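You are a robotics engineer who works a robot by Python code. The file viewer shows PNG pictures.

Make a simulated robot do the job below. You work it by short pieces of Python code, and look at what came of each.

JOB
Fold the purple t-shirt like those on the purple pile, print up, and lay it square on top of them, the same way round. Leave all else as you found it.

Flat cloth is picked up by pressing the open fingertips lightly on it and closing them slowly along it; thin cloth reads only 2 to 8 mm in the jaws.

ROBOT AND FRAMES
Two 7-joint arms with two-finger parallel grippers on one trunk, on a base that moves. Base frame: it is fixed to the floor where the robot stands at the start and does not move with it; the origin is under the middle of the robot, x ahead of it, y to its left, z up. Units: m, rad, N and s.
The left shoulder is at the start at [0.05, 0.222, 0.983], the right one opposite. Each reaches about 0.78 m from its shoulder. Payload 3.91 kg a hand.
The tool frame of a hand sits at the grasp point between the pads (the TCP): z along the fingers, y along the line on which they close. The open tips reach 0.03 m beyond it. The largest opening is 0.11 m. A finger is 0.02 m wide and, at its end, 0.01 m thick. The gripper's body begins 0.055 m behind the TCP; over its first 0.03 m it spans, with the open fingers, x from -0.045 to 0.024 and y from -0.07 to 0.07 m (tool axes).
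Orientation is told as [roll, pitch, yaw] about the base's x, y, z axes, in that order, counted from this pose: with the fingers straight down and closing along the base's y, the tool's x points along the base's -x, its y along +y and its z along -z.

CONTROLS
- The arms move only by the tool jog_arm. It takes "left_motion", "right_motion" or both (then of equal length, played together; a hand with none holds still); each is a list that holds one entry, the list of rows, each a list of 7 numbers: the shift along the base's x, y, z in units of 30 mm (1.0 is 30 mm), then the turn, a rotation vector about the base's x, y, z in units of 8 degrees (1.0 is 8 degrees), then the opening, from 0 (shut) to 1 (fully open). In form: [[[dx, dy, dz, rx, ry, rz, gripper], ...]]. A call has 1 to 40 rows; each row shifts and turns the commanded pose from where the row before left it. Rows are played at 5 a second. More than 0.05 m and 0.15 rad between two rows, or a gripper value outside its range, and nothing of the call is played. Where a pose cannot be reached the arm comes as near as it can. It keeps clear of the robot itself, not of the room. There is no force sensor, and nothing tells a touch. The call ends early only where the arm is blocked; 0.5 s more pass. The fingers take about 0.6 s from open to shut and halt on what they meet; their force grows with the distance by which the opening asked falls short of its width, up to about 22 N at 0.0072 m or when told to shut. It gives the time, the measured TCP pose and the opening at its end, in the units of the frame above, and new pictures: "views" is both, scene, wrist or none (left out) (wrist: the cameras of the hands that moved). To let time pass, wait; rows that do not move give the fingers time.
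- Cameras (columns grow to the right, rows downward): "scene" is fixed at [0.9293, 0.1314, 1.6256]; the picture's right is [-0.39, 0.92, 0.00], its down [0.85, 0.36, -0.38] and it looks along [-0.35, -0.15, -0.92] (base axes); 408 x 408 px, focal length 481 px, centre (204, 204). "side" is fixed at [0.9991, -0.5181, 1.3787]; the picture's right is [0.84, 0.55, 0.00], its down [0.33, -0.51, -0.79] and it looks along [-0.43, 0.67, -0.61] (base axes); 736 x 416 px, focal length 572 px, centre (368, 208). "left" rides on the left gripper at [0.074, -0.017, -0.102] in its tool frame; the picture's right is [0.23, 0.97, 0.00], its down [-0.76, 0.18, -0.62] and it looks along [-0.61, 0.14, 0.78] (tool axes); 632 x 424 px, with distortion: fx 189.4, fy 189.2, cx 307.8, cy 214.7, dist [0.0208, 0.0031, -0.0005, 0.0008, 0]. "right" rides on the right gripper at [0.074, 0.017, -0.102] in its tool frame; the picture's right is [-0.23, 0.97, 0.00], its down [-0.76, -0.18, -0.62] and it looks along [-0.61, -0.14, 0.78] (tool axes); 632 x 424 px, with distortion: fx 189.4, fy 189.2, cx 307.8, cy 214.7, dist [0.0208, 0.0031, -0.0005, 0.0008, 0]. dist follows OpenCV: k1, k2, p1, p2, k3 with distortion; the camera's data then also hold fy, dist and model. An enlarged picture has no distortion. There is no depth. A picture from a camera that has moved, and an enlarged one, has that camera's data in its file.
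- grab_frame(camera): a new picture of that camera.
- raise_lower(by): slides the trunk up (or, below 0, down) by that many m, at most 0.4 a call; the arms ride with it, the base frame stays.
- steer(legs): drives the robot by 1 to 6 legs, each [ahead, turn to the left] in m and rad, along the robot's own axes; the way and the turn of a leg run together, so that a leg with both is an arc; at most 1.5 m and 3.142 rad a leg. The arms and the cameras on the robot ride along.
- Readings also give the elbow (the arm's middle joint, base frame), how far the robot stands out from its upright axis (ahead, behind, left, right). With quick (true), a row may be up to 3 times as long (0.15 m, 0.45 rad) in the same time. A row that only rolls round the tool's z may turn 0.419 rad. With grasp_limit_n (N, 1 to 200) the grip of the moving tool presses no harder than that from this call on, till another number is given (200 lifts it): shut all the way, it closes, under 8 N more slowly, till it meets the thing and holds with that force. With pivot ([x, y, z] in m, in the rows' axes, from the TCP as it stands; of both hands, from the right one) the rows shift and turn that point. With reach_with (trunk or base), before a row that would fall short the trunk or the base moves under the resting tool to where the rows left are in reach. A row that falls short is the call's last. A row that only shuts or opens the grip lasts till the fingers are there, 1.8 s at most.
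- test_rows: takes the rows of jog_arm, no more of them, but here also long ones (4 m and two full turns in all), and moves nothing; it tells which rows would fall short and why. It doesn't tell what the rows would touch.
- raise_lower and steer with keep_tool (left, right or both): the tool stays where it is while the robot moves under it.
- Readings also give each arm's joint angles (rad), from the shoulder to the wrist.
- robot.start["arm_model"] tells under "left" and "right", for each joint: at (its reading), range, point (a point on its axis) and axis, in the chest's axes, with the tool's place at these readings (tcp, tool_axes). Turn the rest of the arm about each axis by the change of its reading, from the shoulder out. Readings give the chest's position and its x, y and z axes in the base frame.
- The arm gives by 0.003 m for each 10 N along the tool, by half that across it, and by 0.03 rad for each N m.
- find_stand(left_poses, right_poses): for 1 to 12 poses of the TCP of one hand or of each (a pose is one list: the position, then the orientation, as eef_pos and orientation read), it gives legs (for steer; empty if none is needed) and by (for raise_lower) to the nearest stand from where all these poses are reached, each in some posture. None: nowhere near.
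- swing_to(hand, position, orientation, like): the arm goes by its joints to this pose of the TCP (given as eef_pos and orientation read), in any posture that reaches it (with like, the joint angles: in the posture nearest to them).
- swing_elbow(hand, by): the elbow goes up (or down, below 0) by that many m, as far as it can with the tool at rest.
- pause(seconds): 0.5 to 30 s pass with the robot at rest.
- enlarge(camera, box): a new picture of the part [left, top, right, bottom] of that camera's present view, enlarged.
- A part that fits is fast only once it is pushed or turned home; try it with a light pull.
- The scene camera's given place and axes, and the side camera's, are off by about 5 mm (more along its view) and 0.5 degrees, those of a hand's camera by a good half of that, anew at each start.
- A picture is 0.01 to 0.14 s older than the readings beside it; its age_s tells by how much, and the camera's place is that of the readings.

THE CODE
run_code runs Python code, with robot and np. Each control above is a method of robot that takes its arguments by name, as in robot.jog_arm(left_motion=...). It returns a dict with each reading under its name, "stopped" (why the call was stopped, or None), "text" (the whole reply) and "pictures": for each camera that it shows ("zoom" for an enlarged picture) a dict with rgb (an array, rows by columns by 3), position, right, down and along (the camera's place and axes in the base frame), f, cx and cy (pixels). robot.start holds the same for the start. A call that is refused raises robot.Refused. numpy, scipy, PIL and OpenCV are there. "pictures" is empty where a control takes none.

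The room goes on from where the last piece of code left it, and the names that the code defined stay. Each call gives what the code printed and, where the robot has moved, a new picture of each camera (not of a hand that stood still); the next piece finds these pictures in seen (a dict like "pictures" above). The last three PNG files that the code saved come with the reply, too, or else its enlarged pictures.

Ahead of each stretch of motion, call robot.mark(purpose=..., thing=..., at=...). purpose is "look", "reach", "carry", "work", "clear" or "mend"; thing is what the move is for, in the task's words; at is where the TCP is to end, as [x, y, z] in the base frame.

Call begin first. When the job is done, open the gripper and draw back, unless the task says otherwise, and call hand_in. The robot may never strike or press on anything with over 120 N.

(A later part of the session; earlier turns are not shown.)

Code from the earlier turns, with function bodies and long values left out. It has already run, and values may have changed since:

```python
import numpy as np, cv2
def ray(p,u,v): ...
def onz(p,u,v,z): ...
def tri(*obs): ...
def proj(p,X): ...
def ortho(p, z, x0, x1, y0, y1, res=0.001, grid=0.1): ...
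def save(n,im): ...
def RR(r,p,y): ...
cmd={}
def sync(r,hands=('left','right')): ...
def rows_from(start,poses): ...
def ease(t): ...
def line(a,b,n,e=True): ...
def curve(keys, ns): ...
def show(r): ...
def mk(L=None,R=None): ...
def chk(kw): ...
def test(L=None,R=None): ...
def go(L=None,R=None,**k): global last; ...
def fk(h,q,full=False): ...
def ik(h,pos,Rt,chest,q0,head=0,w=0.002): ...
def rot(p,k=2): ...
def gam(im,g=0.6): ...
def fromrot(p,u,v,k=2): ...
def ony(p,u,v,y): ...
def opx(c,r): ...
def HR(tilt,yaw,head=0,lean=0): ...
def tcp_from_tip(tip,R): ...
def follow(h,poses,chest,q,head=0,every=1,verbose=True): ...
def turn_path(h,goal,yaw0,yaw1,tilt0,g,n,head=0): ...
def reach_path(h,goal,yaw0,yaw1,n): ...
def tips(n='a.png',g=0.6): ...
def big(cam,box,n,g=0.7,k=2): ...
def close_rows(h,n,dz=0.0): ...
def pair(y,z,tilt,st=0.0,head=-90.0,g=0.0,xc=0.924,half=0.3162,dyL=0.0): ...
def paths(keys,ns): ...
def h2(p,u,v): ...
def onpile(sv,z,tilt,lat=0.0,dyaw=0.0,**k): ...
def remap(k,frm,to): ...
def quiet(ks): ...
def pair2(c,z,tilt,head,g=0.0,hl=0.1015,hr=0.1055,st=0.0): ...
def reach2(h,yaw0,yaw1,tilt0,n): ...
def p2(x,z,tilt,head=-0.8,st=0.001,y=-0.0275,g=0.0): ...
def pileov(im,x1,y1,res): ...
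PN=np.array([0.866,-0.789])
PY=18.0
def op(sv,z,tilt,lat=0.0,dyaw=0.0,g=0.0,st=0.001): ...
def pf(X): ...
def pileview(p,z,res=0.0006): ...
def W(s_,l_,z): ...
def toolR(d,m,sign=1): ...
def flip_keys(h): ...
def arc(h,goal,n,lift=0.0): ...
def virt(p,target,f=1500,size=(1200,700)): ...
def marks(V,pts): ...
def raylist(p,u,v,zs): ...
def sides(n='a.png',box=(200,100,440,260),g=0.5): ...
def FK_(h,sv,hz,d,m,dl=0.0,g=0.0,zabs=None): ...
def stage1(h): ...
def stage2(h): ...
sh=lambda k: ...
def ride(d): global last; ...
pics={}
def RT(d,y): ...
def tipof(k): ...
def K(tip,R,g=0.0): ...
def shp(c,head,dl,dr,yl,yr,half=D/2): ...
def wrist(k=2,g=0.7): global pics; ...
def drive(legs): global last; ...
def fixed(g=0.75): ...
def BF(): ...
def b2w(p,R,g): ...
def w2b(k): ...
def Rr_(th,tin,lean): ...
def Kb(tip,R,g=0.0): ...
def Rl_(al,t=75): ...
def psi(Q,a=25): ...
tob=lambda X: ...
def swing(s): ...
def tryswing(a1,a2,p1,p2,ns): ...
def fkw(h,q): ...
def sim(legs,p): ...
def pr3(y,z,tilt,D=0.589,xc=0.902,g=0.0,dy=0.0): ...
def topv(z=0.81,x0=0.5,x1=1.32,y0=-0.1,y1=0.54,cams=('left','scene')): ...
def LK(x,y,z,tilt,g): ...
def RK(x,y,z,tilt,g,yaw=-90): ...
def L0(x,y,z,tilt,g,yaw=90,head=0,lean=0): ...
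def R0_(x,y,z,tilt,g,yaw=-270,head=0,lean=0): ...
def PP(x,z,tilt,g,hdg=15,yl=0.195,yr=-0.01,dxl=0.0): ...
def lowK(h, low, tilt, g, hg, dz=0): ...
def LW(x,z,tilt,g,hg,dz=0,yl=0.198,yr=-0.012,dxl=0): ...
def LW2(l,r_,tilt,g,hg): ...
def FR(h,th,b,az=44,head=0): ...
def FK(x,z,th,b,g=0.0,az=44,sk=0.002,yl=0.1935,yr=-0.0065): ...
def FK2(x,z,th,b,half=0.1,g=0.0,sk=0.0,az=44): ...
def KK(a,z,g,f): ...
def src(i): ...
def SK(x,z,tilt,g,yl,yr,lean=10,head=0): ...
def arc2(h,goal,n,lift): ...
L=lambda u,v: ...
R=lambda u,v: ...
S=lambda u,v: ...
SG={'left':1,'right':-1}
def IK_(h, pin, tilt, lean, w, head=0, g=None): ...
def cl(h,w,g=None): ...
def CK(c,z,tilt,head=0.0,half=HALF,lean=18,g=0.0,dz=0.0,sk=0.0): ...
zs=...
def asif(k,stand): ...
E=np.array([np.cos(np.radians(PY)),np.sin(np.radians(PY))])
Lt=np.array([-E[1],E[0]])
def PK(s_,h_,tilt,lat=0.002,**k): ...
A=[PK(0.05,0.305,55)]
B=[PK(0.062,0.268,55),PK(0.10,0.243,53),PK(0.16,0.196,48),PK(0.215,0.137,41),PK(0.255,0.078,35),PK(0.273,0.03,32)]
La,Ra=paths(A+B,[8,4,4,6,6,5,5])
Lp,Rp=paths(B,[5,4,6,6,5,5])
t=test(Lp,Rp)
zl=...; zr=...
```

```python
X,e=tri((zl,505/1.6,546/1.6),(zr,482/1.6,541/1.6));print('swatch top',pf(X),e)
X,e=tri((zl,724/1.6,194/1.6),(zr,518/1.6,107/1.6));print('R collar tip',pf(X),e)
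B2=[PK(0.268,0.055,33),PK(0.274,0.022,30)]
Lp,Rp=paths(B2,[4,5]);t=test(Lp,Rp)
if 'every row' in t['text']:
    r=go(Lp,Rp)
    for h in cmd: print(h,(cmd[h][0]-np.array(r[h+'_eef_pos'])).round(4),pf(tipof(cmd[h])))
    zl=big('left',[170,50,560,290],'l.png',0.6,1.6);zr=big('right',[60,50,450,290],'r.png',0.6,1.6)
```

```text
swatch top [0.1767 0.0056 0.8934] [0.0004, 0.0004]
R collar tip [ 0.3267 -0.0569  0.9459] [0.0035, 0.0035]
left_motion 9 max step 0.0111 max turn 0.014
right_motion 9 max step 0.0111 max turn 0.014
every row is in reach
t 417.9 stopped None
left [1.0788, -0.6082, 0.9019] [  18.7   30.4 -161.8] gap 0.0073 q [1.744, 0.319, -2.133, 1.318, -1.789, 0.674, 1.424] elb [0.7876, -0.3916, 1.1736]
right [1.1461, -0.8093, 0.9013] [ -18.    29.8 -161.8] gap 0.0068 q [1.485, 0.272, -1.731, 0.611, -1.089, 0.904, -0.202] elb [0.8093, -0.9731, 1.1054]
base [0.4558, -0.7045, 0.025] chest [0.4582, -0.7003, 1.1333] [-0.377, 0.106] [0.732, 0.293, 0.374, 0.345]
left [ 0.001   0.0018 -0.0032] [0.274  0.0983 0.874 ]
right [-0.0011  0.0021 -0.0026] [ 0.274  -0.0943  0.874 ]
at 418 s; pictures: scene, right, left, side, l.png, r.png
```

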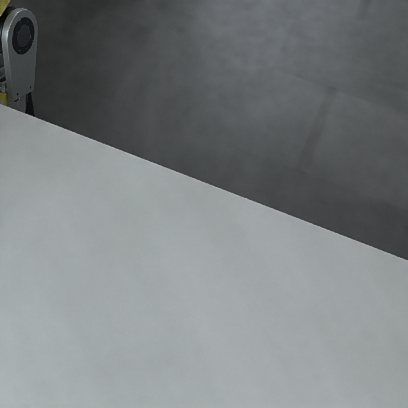

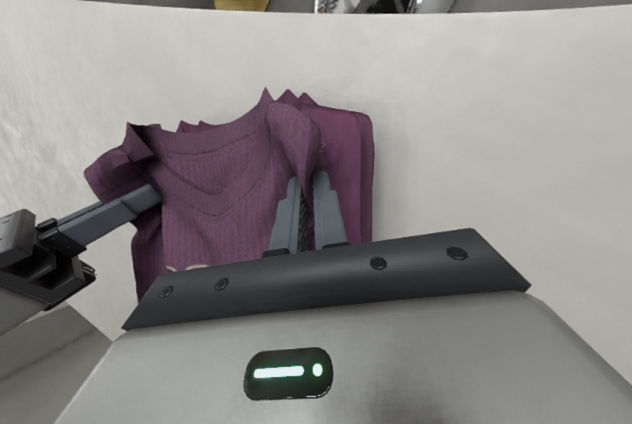

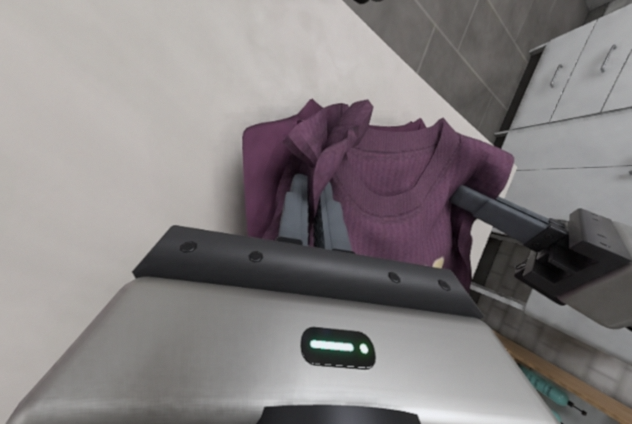

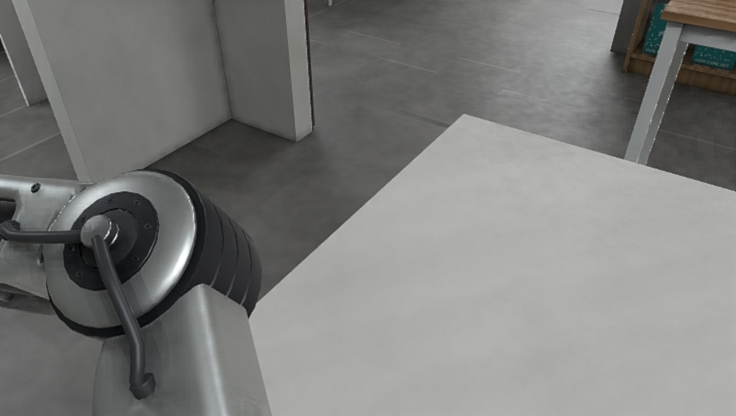

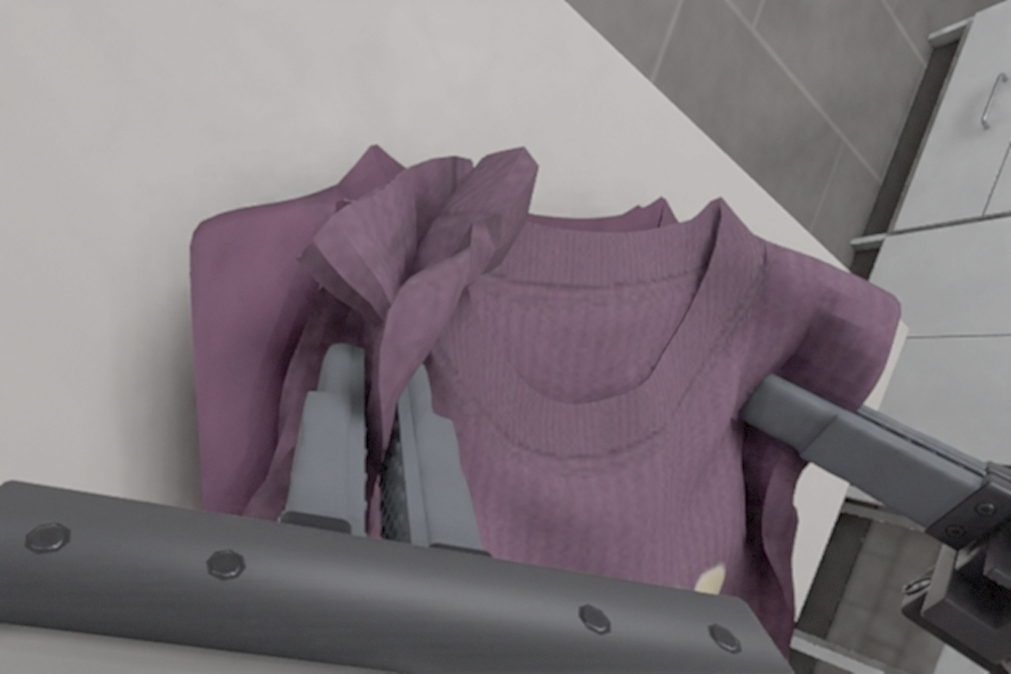

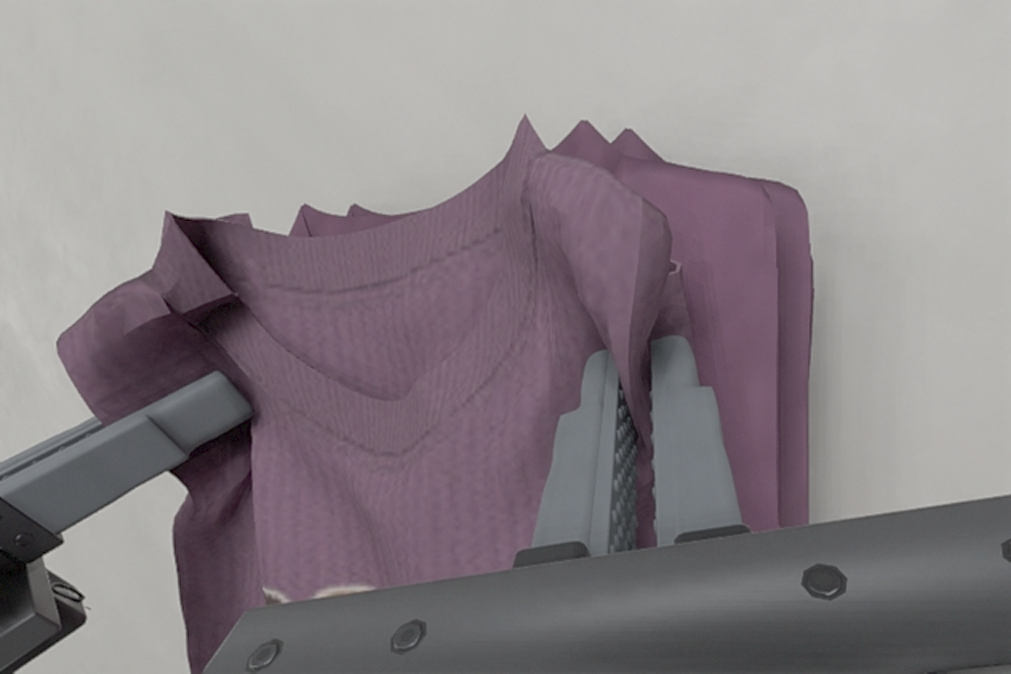

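```python
X,e=tri((zl,720/1.6,198/1.6),(zr,526/1.6,114/1.6));print('R collar tip',pf(X),e)
X,e=tri((zl,662/1.6,197/1.6),(zr,584/1.6,120/1.6));print('pile R collar tip',pf(X),e)
X,e=tri((zl,375/1.6,145/1.6),(zr,304/1.6,204/1.6));print('pile L collar tip',pf(X),e)
X,e=tri((zl,575/1.6,403/1.6),(zr,390/1.6,400/1.6));print('neck',pf(X),e)
PIN2={}
for h in SG:
    R_=cmd[h][1];m=R_.apply([0,1,0]);m=m*np.sign(m@np.r_[SG[h]*Lt,0]);PIN2[h]=tipof(cmd[h])-m*0.004+[0,0,0.001]
def opn(h,w,dz=0,dl=0,tilt=30,lean=None):
    ln=min(18,np.degrees(np.arcsin(0.0085/(w+0.01)))) if lean is None else lean
    return IK_(h,PIN2[h]+np.r_[SG[h]*dl*Lt,dz],tilt,ln,w,PY)
ws=[0.012,0.018,0.025,0.033,0.041,0.049,0.056]
Lp=[opn('left',w) for w in ws];Rp=[opn('right',w) for w in ws];t=test(Lp,Rp)
if 'every row' in t['text']:
    robot.mark(purpose='clear',thing='folded purple t-shirt',at=[1.07,-0.56,0.92])
    r=go(Lp,Rp)
    for h in cmd: print(h,(cmd[h][0]-np.array(r[h+'_eef_pos'])).round(4),pf(tipof(cmd[h])))
    zl=big('left',[190,50,580,290],'l.png',0.6,1.6);zr=big('right',[40,50,430,290],'r.png',0.6,1.6)
```

```text
R collar tip [ 0.3503 -0.0611  0.8689] [0.0034, 0.0034]
pile R collar tip [ 0.3594 -0.0654  0.8381] [0.0033, 0.0033]
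pile L collar tip [0.3528 0.0809 0.8396] [0.0028, 0.0028]
neck [0.2649 0.0088 0.8715] [0.0018, 0.0018]
left_motion 7 max step 0.0034 max turn 0.063
right_motion 7 max step 0.0034 max turn 0.063
every row is in reach
t 420.6 stopped None
left [1.0746, -0.5891, 0.9003] [   7.6   30.4 -162.3] gap 0.0565 q [1.772, 0.257, -2.173, 1.283, -1.77, 0.85, 1.457] elb [0.7904, -0.4093, 1.1817]
right [1.1514, -0.8247, 0.9001] [  -7.7   30.  -161.7] gap 0.0559 q [1.55, 0.29, -1.878, 0.723, -1.244, 0.819, 0.035] elb [0.8064, -0.981, 1.1195]
base [0.4558, -0.7045, 0.025] chest [0.4588, -0.7002, 1.1337] [-0.377, 0.106] [0.728, 0.293, 0.356, 0.357]
left [-0.      0.0005 -0.0016] [0.2752 0.1223 0.8729]
right [-0.0001 -0.     -0.0014] [ 0.2752 -0.1183  0.8729]
at 421 s; pictures: scene, right, left, side, l.png, r.png
```

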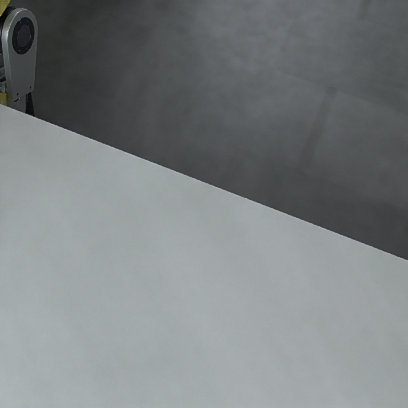

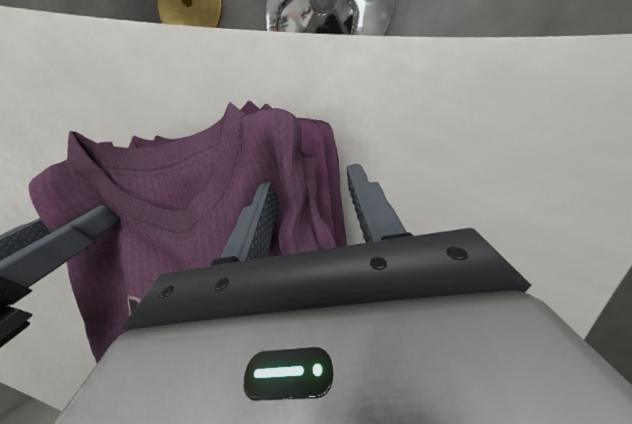

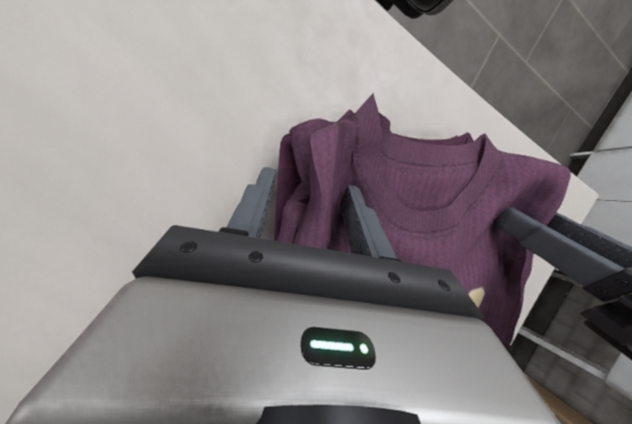

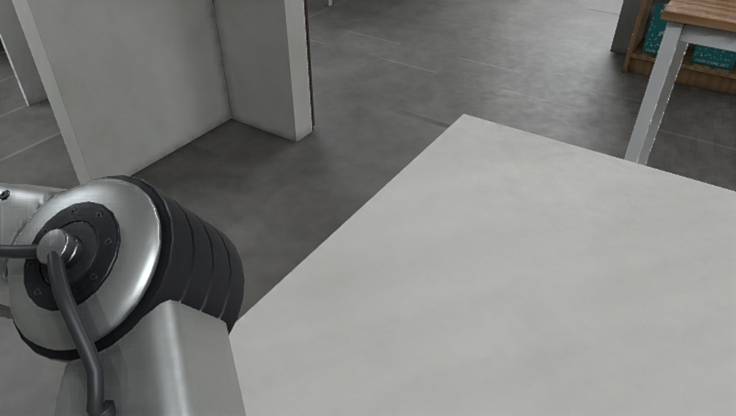

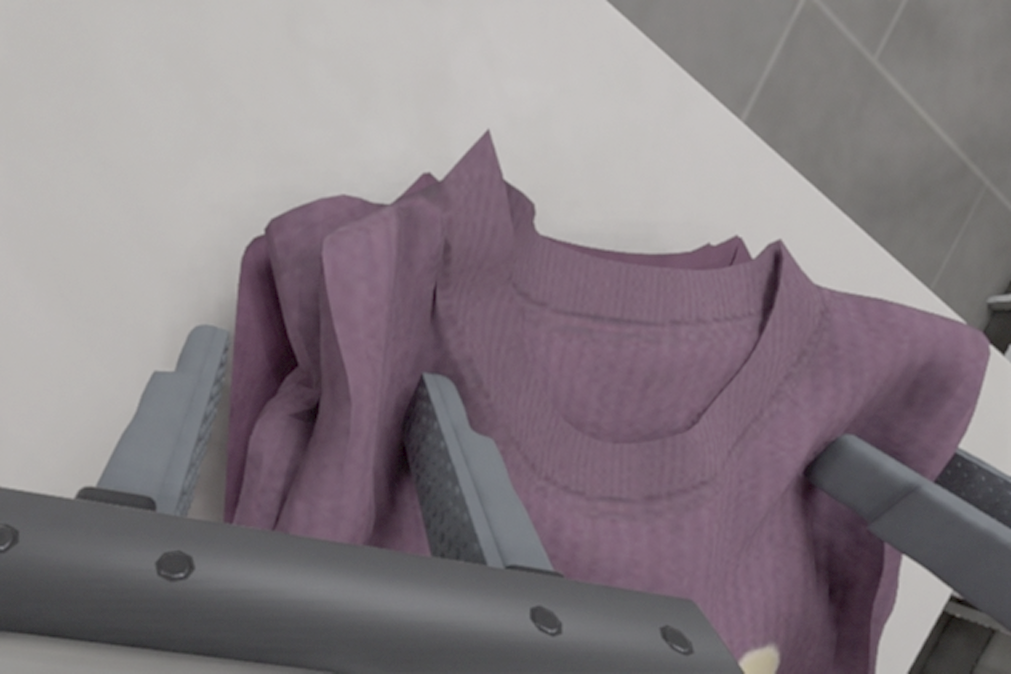

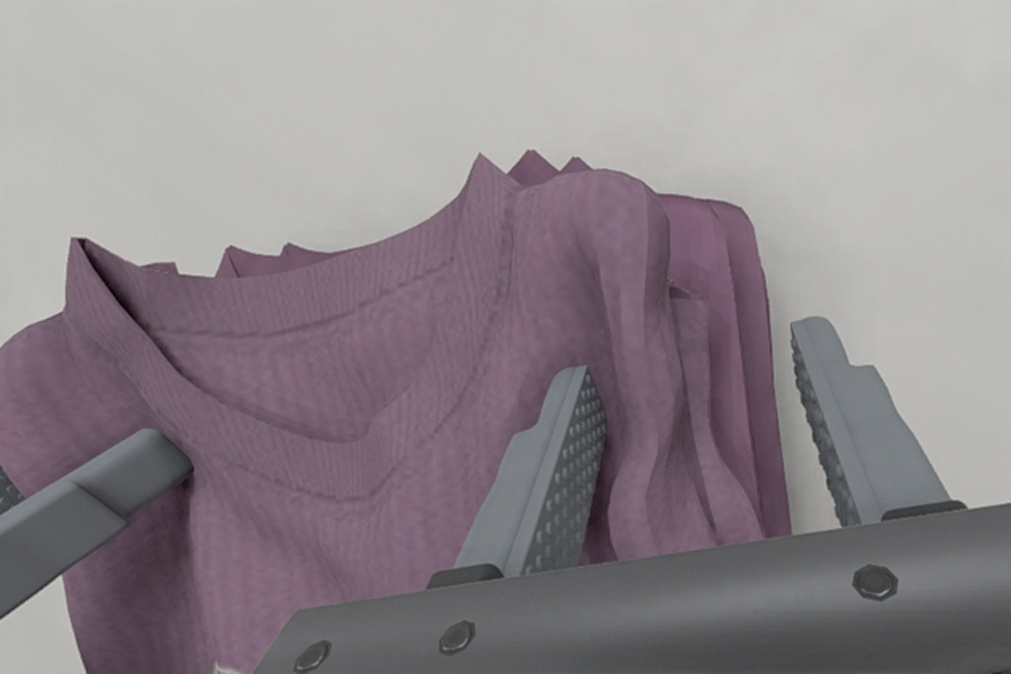

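```python
ks=[{h:opn(h,0.056,0.012,0.005) for h in SG},{h:opn(h,0.056,0.011,0.022,31) for h in SG}]
Lp,Rp=paths(ks,[3,3]);t=test(Lp,Rp)
if 'every row' in t['text']:
    r=go(Lp,Rp)
    for h in cmd: print(h,(cmd[h][0]-np.array(r[h+'_eef_pos'])).round(4),pf(tipof(cmd[h])))
    zl=big('left',[220,50,610,290],'l.png',0.6,1.6);zr=big('right',[10,50,400,290],'r.png',0.6,1.6)
```

```text
left_motion 6 max step 0.0073 max turn 0.006
right_motion 6 max step 0.0073 max turn 0.006
every row is in reach
t 422.3 stopped None
left [1.0674, -0.5697, 0.9103] [   7.5   31.3 -162.3] gap 0.0564 q [1.817, 0.332, -2.185, 1.382, -1.812, 0.85, 1.485] elb [0.7821, -0.3895, 1.1908]
right [1.1594, -0.846, 0.9116] [  -7.8   30.5 -161.7] gap 0.0559 q [1.553, 0.311, -1.845, 0.675, -1.218, 0.85, -0.045] elb [0.8061, -0.9859, 1.1243]
base [0.4558, -0.7045, 0.025] chest [0.4589, -0.7, 1.1337] [-0.377, 0.106] [0.734, 0.293, 0.377, 0.36]
left [ 0.      0.0019 -0.0008] [0.2752 0.1443 0.884 ]
right [-0.0017  0.0002 -0.0021] [ 0.2752 -0.1403  0.884 ]
at 422 s; pictures: scene, right, left, side, l.png, r.png
```

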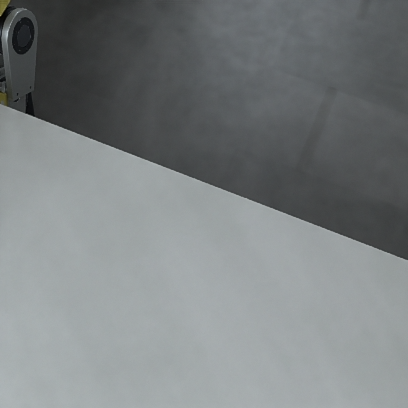

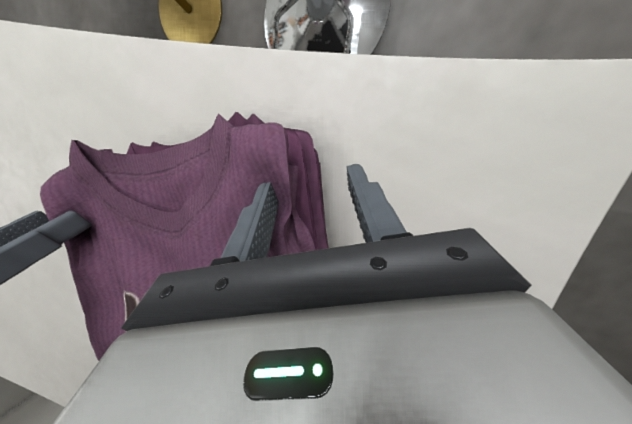

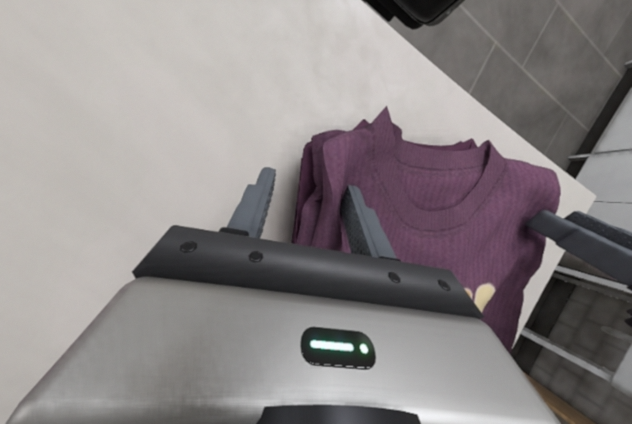

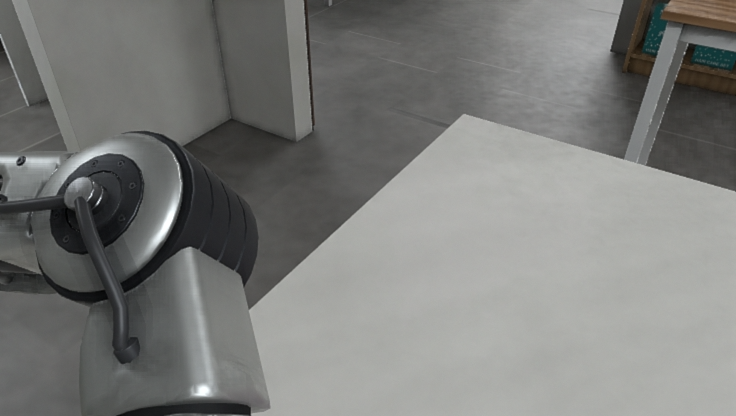

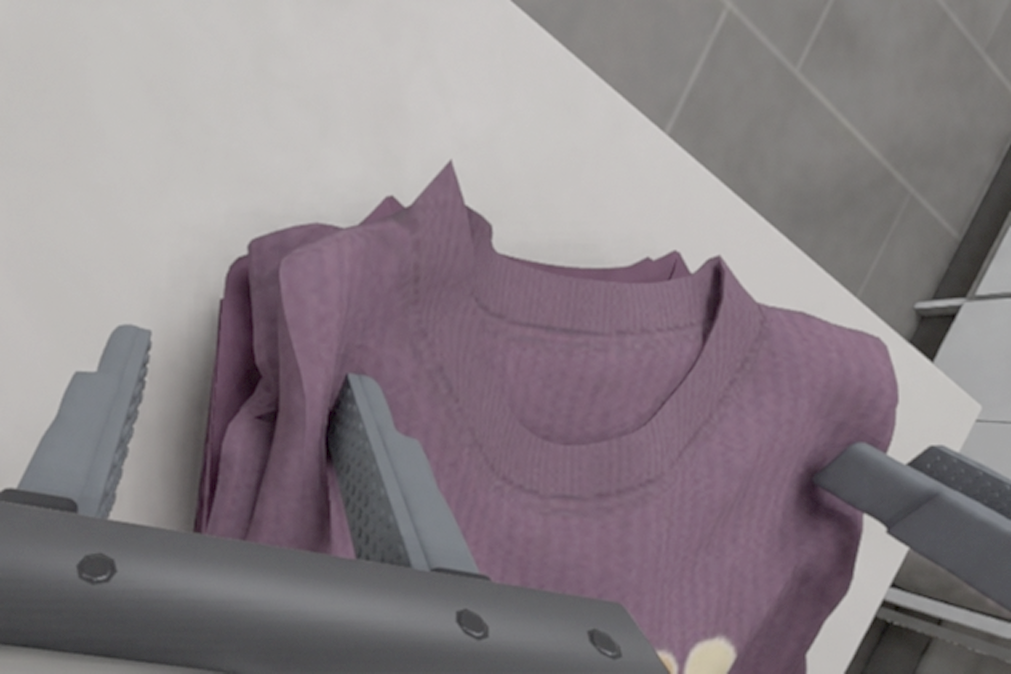

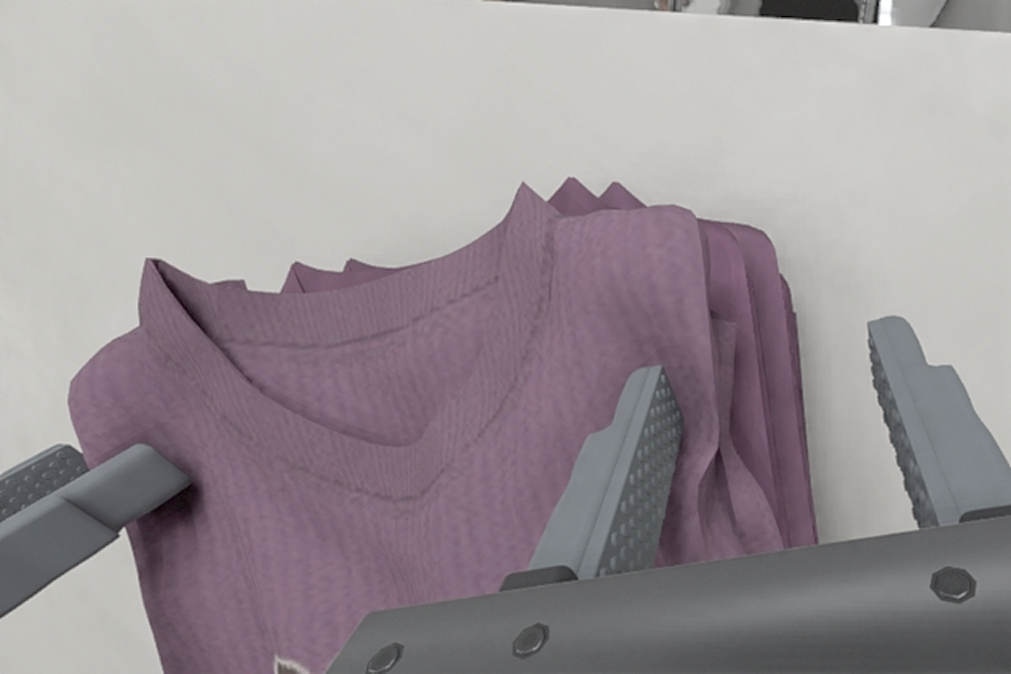

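```python
ks=[{h:opn(h,0.056,0.009,0.040,33) for h in SG},{h:opn(h,0.056,0.012,0.056,34) for h in SG},{h:opn(h,0.07,0.06,0.066,34) for h in SG},
    PK(0.15,0.17,30,half=0.20,lean=5,g=0.9),PK(0.03,0.22,30,half=0.20,lean=5,g=1.0)]
Lp,Rp=paths(ks,[3,3,3,6,6]);t=test(Lp,Rp)
if 'every row' in t['text']:
    robot.mark(purpose='clear',thing='folded purple t-shirt',at=[float(v) for v in Lp[-1][0]])
    r=go(Lp,Rp)
    wrist()
    save('o.png',np.hstack([pileview(pics['left'],0.87),pileview(pics['right'],0.87)]))
```

```text
left_motion 21 max step 0.0304 max turn 0.012
right_motion 21 max step 0.0306 max turn 0.012
every row is in reach
t 427.2 stopped None
left [0.8166, -0.5924, 1.0988] [   5.    30.5 -162.1] gap 0.1099 q [2.421, 0.571, -1.873, 2.274, -1.443, 1.363, 1.892] elb [0.6754, -0.3288, 1.3261]
right [0.9427, -0.9757, 1.0994] [  -5.2   29.9 -161.9] gap 0.1099 q [2.239, 1.182, -1.944, 1.864, -1.367, 1.222, 0.358] elb [0.6266, -1.1834, 1.2088]
base [0.4558, -0.7045, 0.025] chest [0.4589, -0.7001, 1.1338] [-0.377, 0.106] [0.519, 0.293, 0.432, 0.558]
at 427 s; pictures: scene, right, left, side, l.png, r.png, o.png
```

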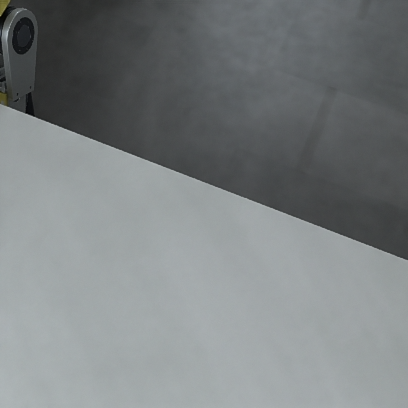

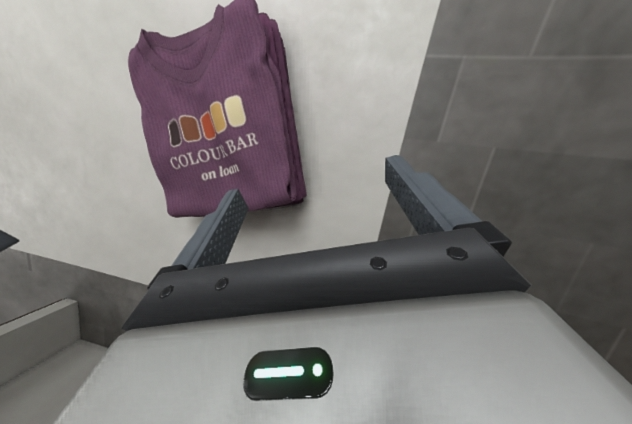

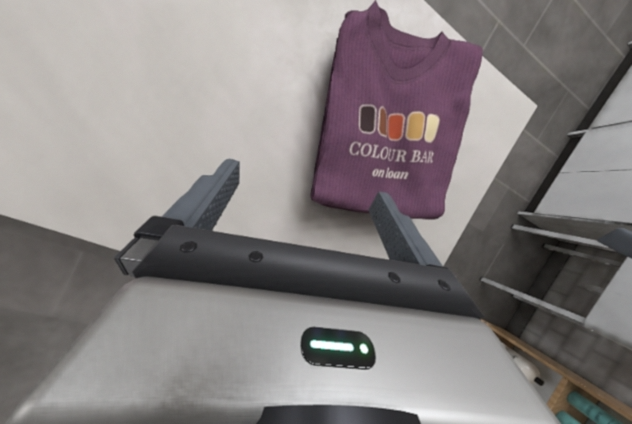

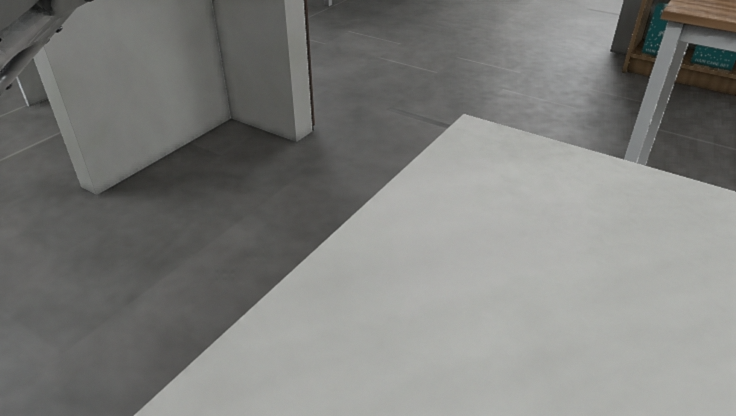

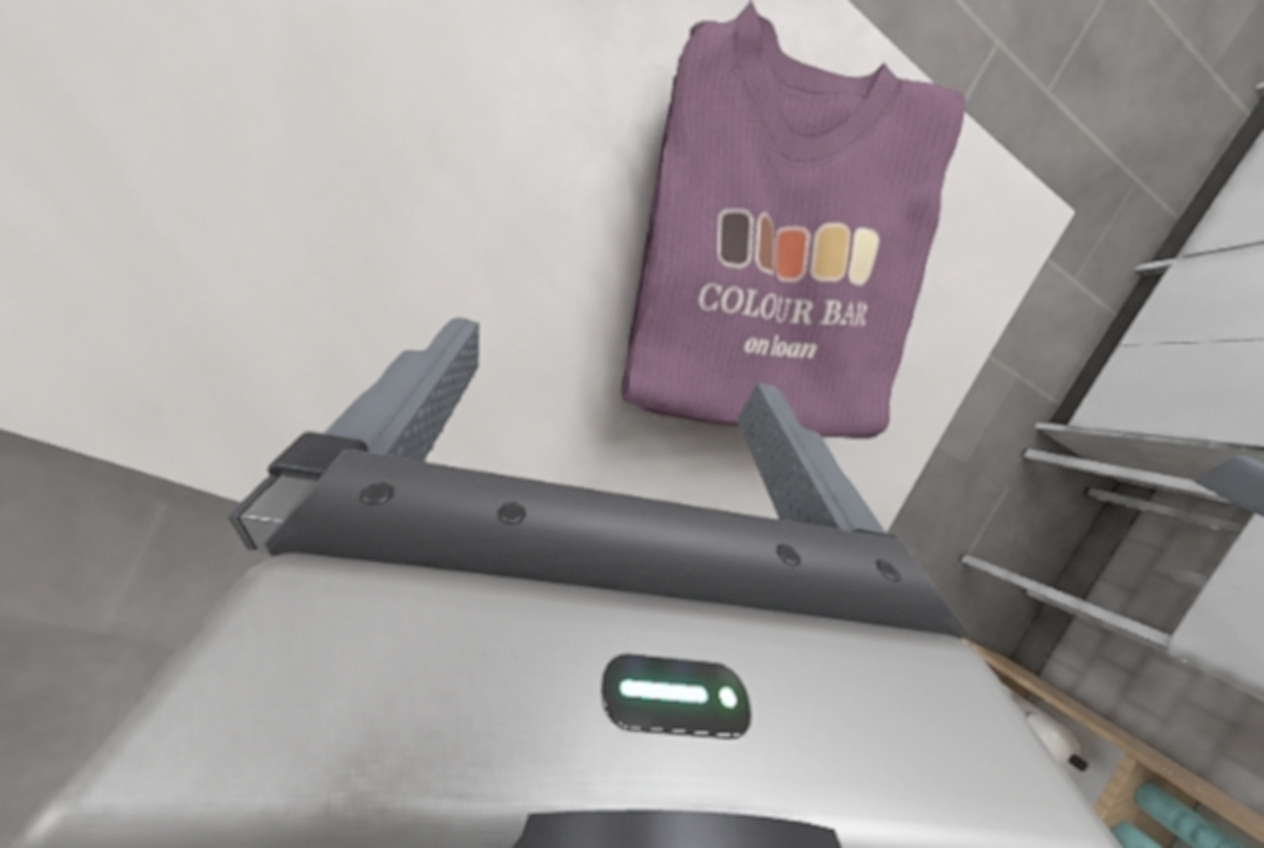

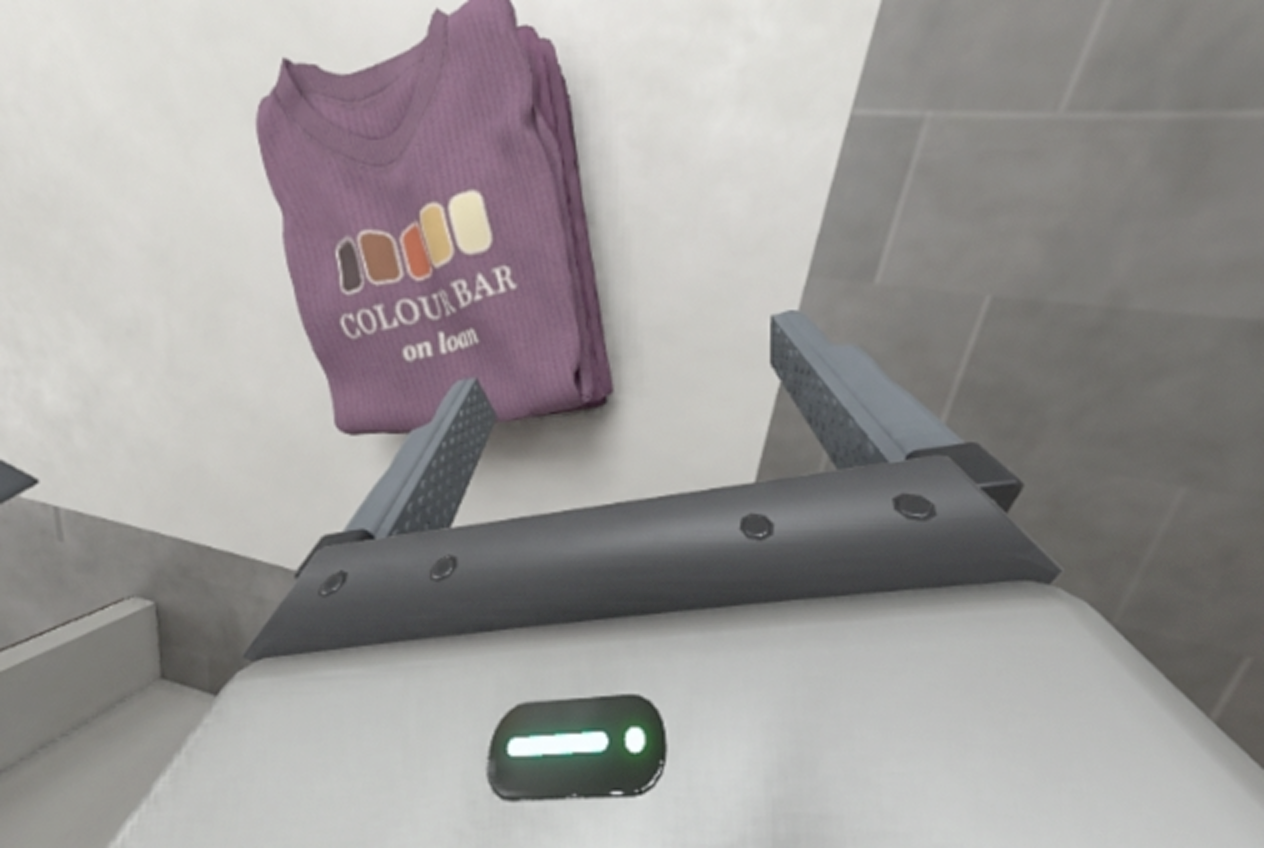

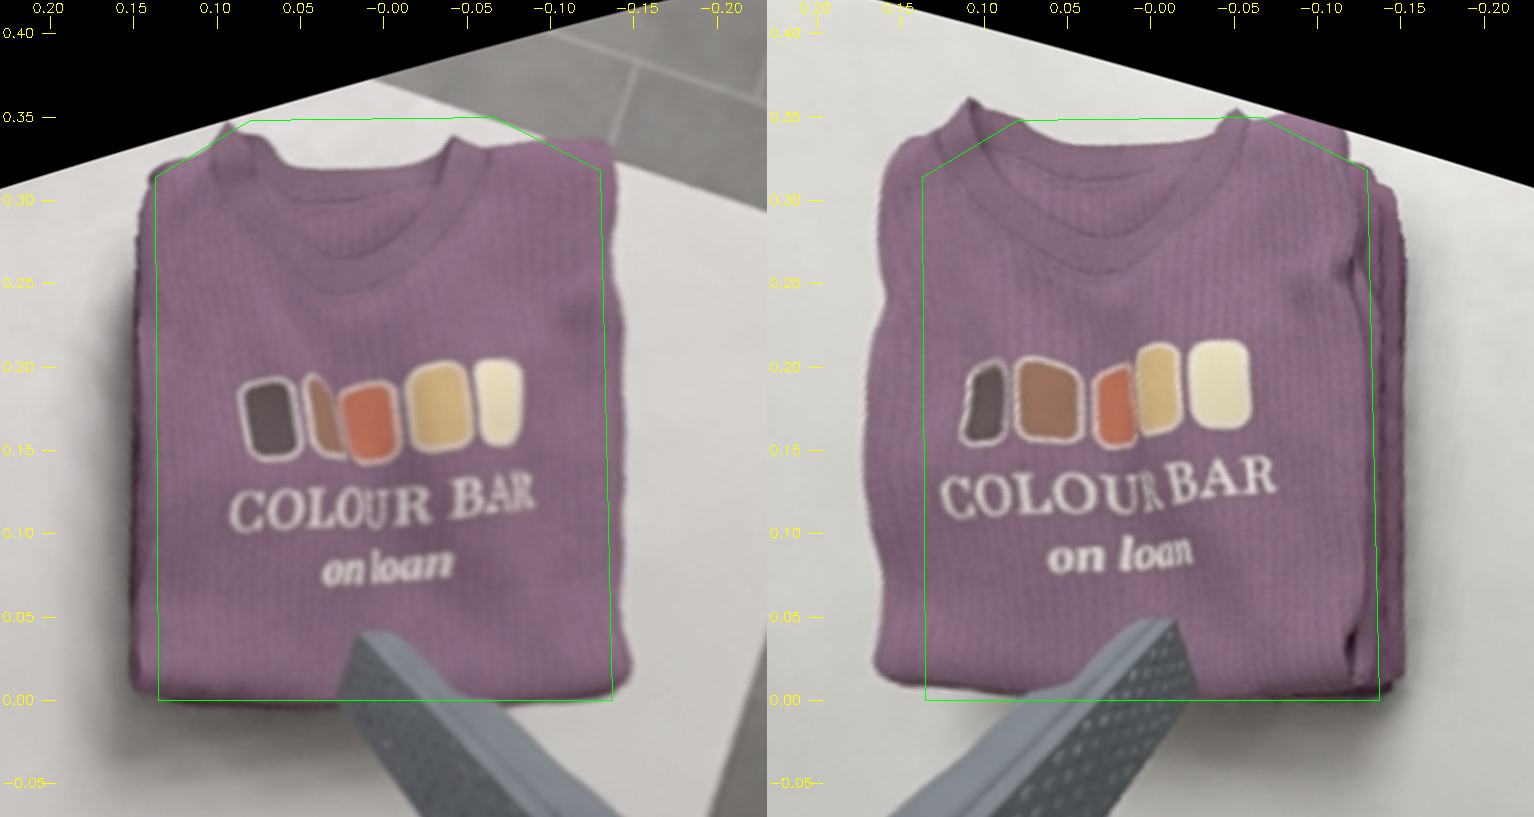

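```python
zl=big('left',[285,0,505,235],'l.png',0.65,1.6);zr=big('right',[110,0,330,235],'r.png',0.65,1.6)
print(zl['rgb'].shape,zr['rgb'].shape)
# dense height by plane sweep between the two hand cameras
def warp(p,z,res=0.001):
    ss=np.arange(0.36,-0.01,-res);ll=np.arange(0.16,-0.16,-res);S_,L_=np.meshgrid(ss,ll,indexing='ij')
    XY=PN+S_[...,None]*E+L_[...,None]*Lt
    uv=proj(p,np.c_[XY.reshape(-1,2),np.full(S_.size,z)]).reshape(S_.shape+(2,)).astype(np.float32)
    return cv2.remap(p['rgb'],uv[...,0],uv[...,1],cv2.INTER_LINEAR)
save('o.png',gam(cv2.resize(np.hstack([np.hstack([warp(zl,z),warp(zr,z)]) for z in (0.885,)]),None,fx=2,fy=2),0.7))
```

```text
(421, 632, 3) (421, 632, 3)
at 427 s; pictures: l.png, r.png, o.png
```

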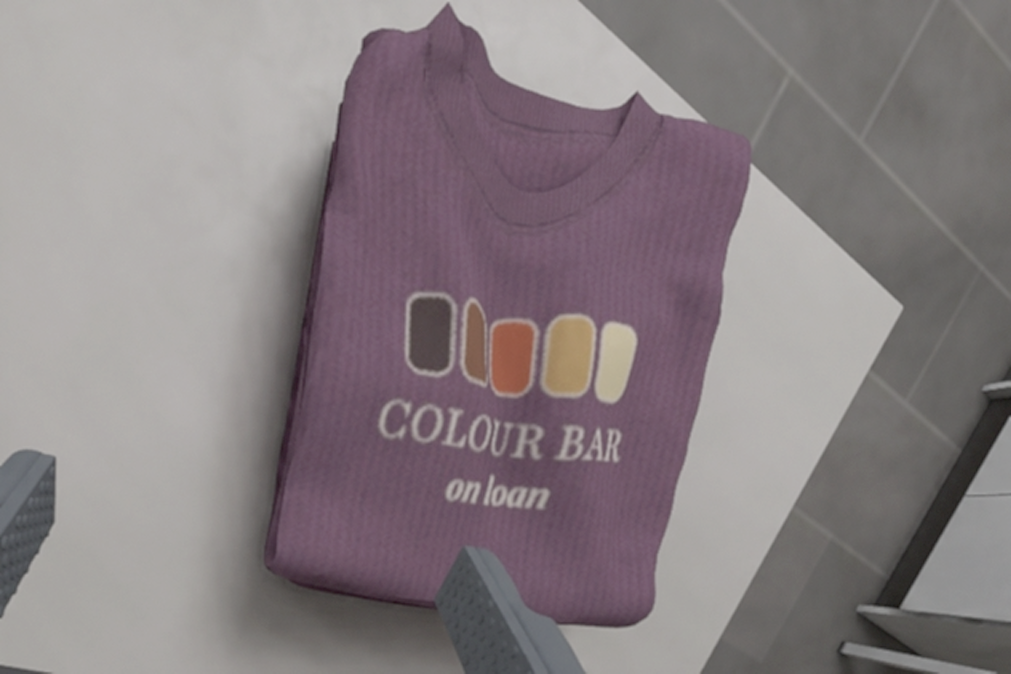

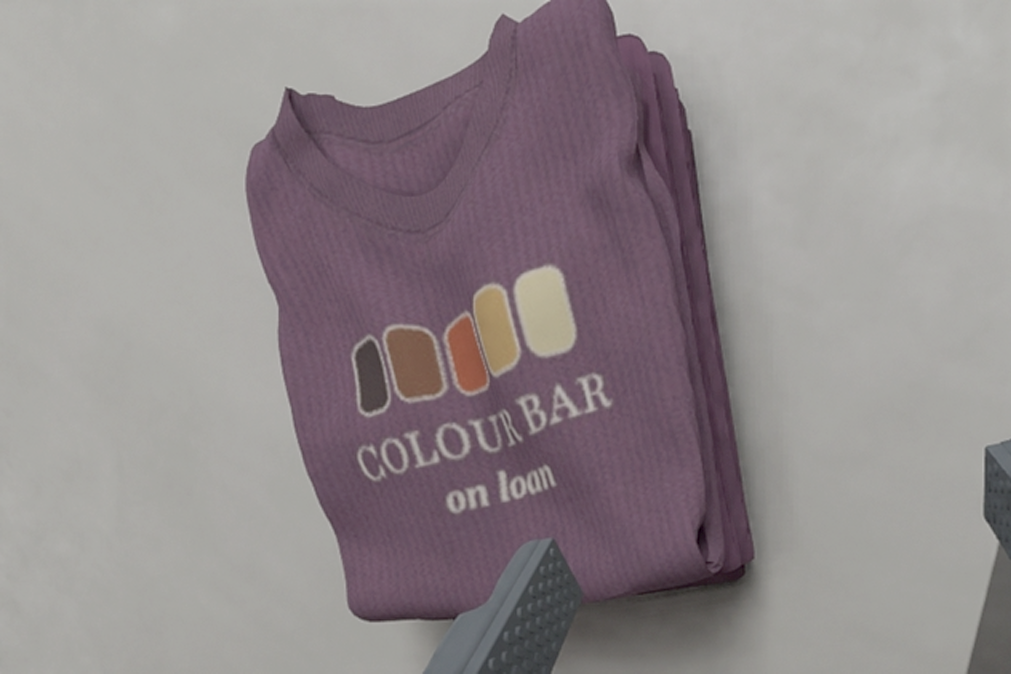

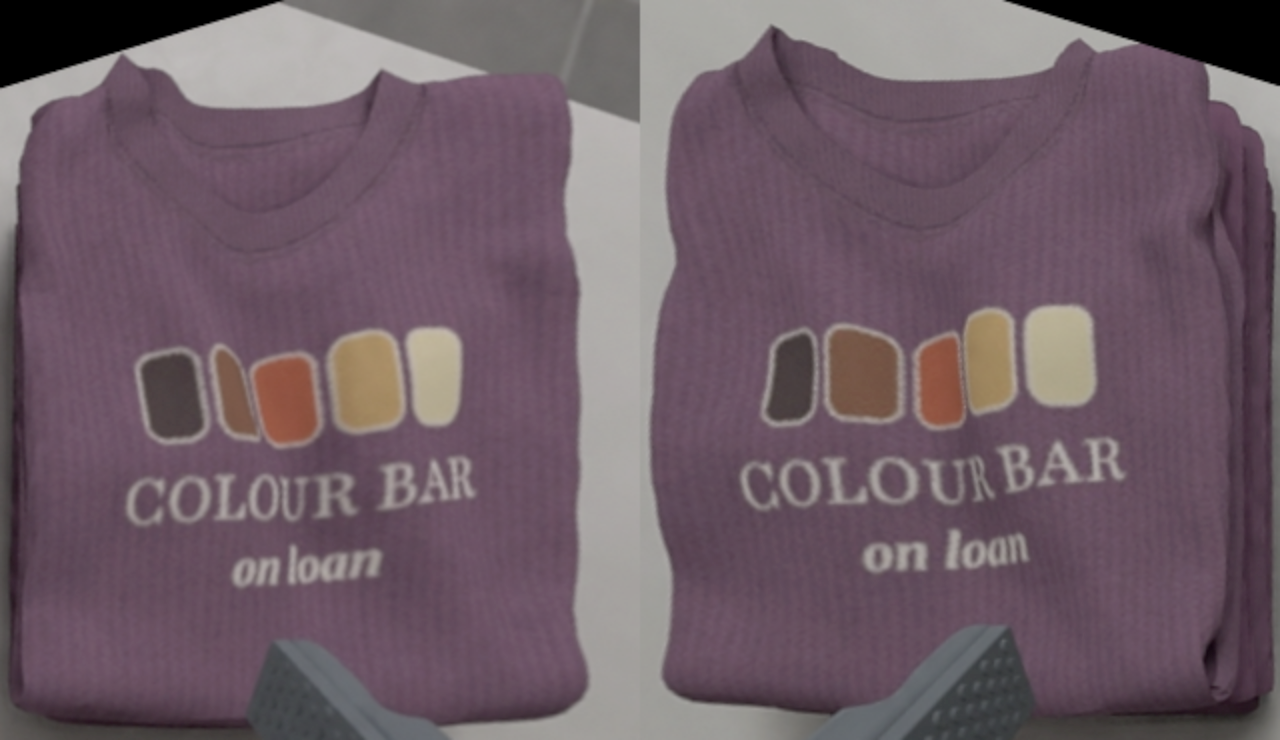

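```python
def T_(n,a,b):
    X,e=tri((zl,a[0]/1.6,a[1]/1.6),(zr,b[0]/1.6,b[1]/1.6));print(n,pf(X),e)
T_('L collar tip',(448,3),(288,87))
T_('R collar tip',(637,92),(503,14))
T_('neck',(525,192),(410,196))
T_('dark swatch',(430,334),(371,376))
T_('brown',(475,340),(414,362))
T_('orange',(512,357),(467,355))
T_('ochre',(568,356),(497,330))
T_('cream',(615,362),(546,311))
T_('C',(393,420),(370,463))
T_('R',(612,445),(596,392))
T_('o of on',(455,490),(455,502))
T_('n of loan',(540,498),(546,477))
T_('fold L',(279,560),(352,603))
T_('fold R',(650,612),(712,567))
T_('shoulder L',(362,45),(252,152))
T_('shoulder R',(748,142),(603,3))
```

```text
L collar tip [0.346  0.0954 0.8788] [0.0052, 0.0052]
R collar tip [ 0.353  -0.0508  0.8629] [0.0059, 0.0059]
neck [0.2631 0.0255 0.8807] [0.0056, 0.0056]
dark swatch [0.1641 0.0761 0.8913] [0.0043, 0.0043]
brown [0.1677 0.0448 0.8883] [0.0037, 0.0037]
orange [0.1672 0.012  0.8795] [0.0041, 0.0041]
ochre [ 0.1718 -0.0199  0.8905] [0.0045, 0.0045]
cream [ 0.1752 -0.0546  0.8906] [0.0045, 0.0045]
C [0.1105 0.0911 0.894 ] [0.0042, 0.0042]
R [ 0.1265 -0.0729  0.8828] [0.0041, 0.0041]
o of on [0.077  0.039  0.8882] [0.0036, 0.0036]
n of loan [ 0.0828 -0.0271  0.8823] [0.0035, 0.0035]
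fold L [0.0188 0.1455 0.8849] [0.0056, 0.0056]
fold R [ 0.014  -0.1296  0.8881] [0.0007, 0.0007]
shoulder L [0.3203 0.1395 0.8722] [0.0086, 0.0086]
shoulder R [ 0.3247 -0.1201  0.8847] [0.0025, 0.0025]
at 427 s; pictures: none, as the robot has not moved
```

Request:
hand_in()

```text
Handed in.
```

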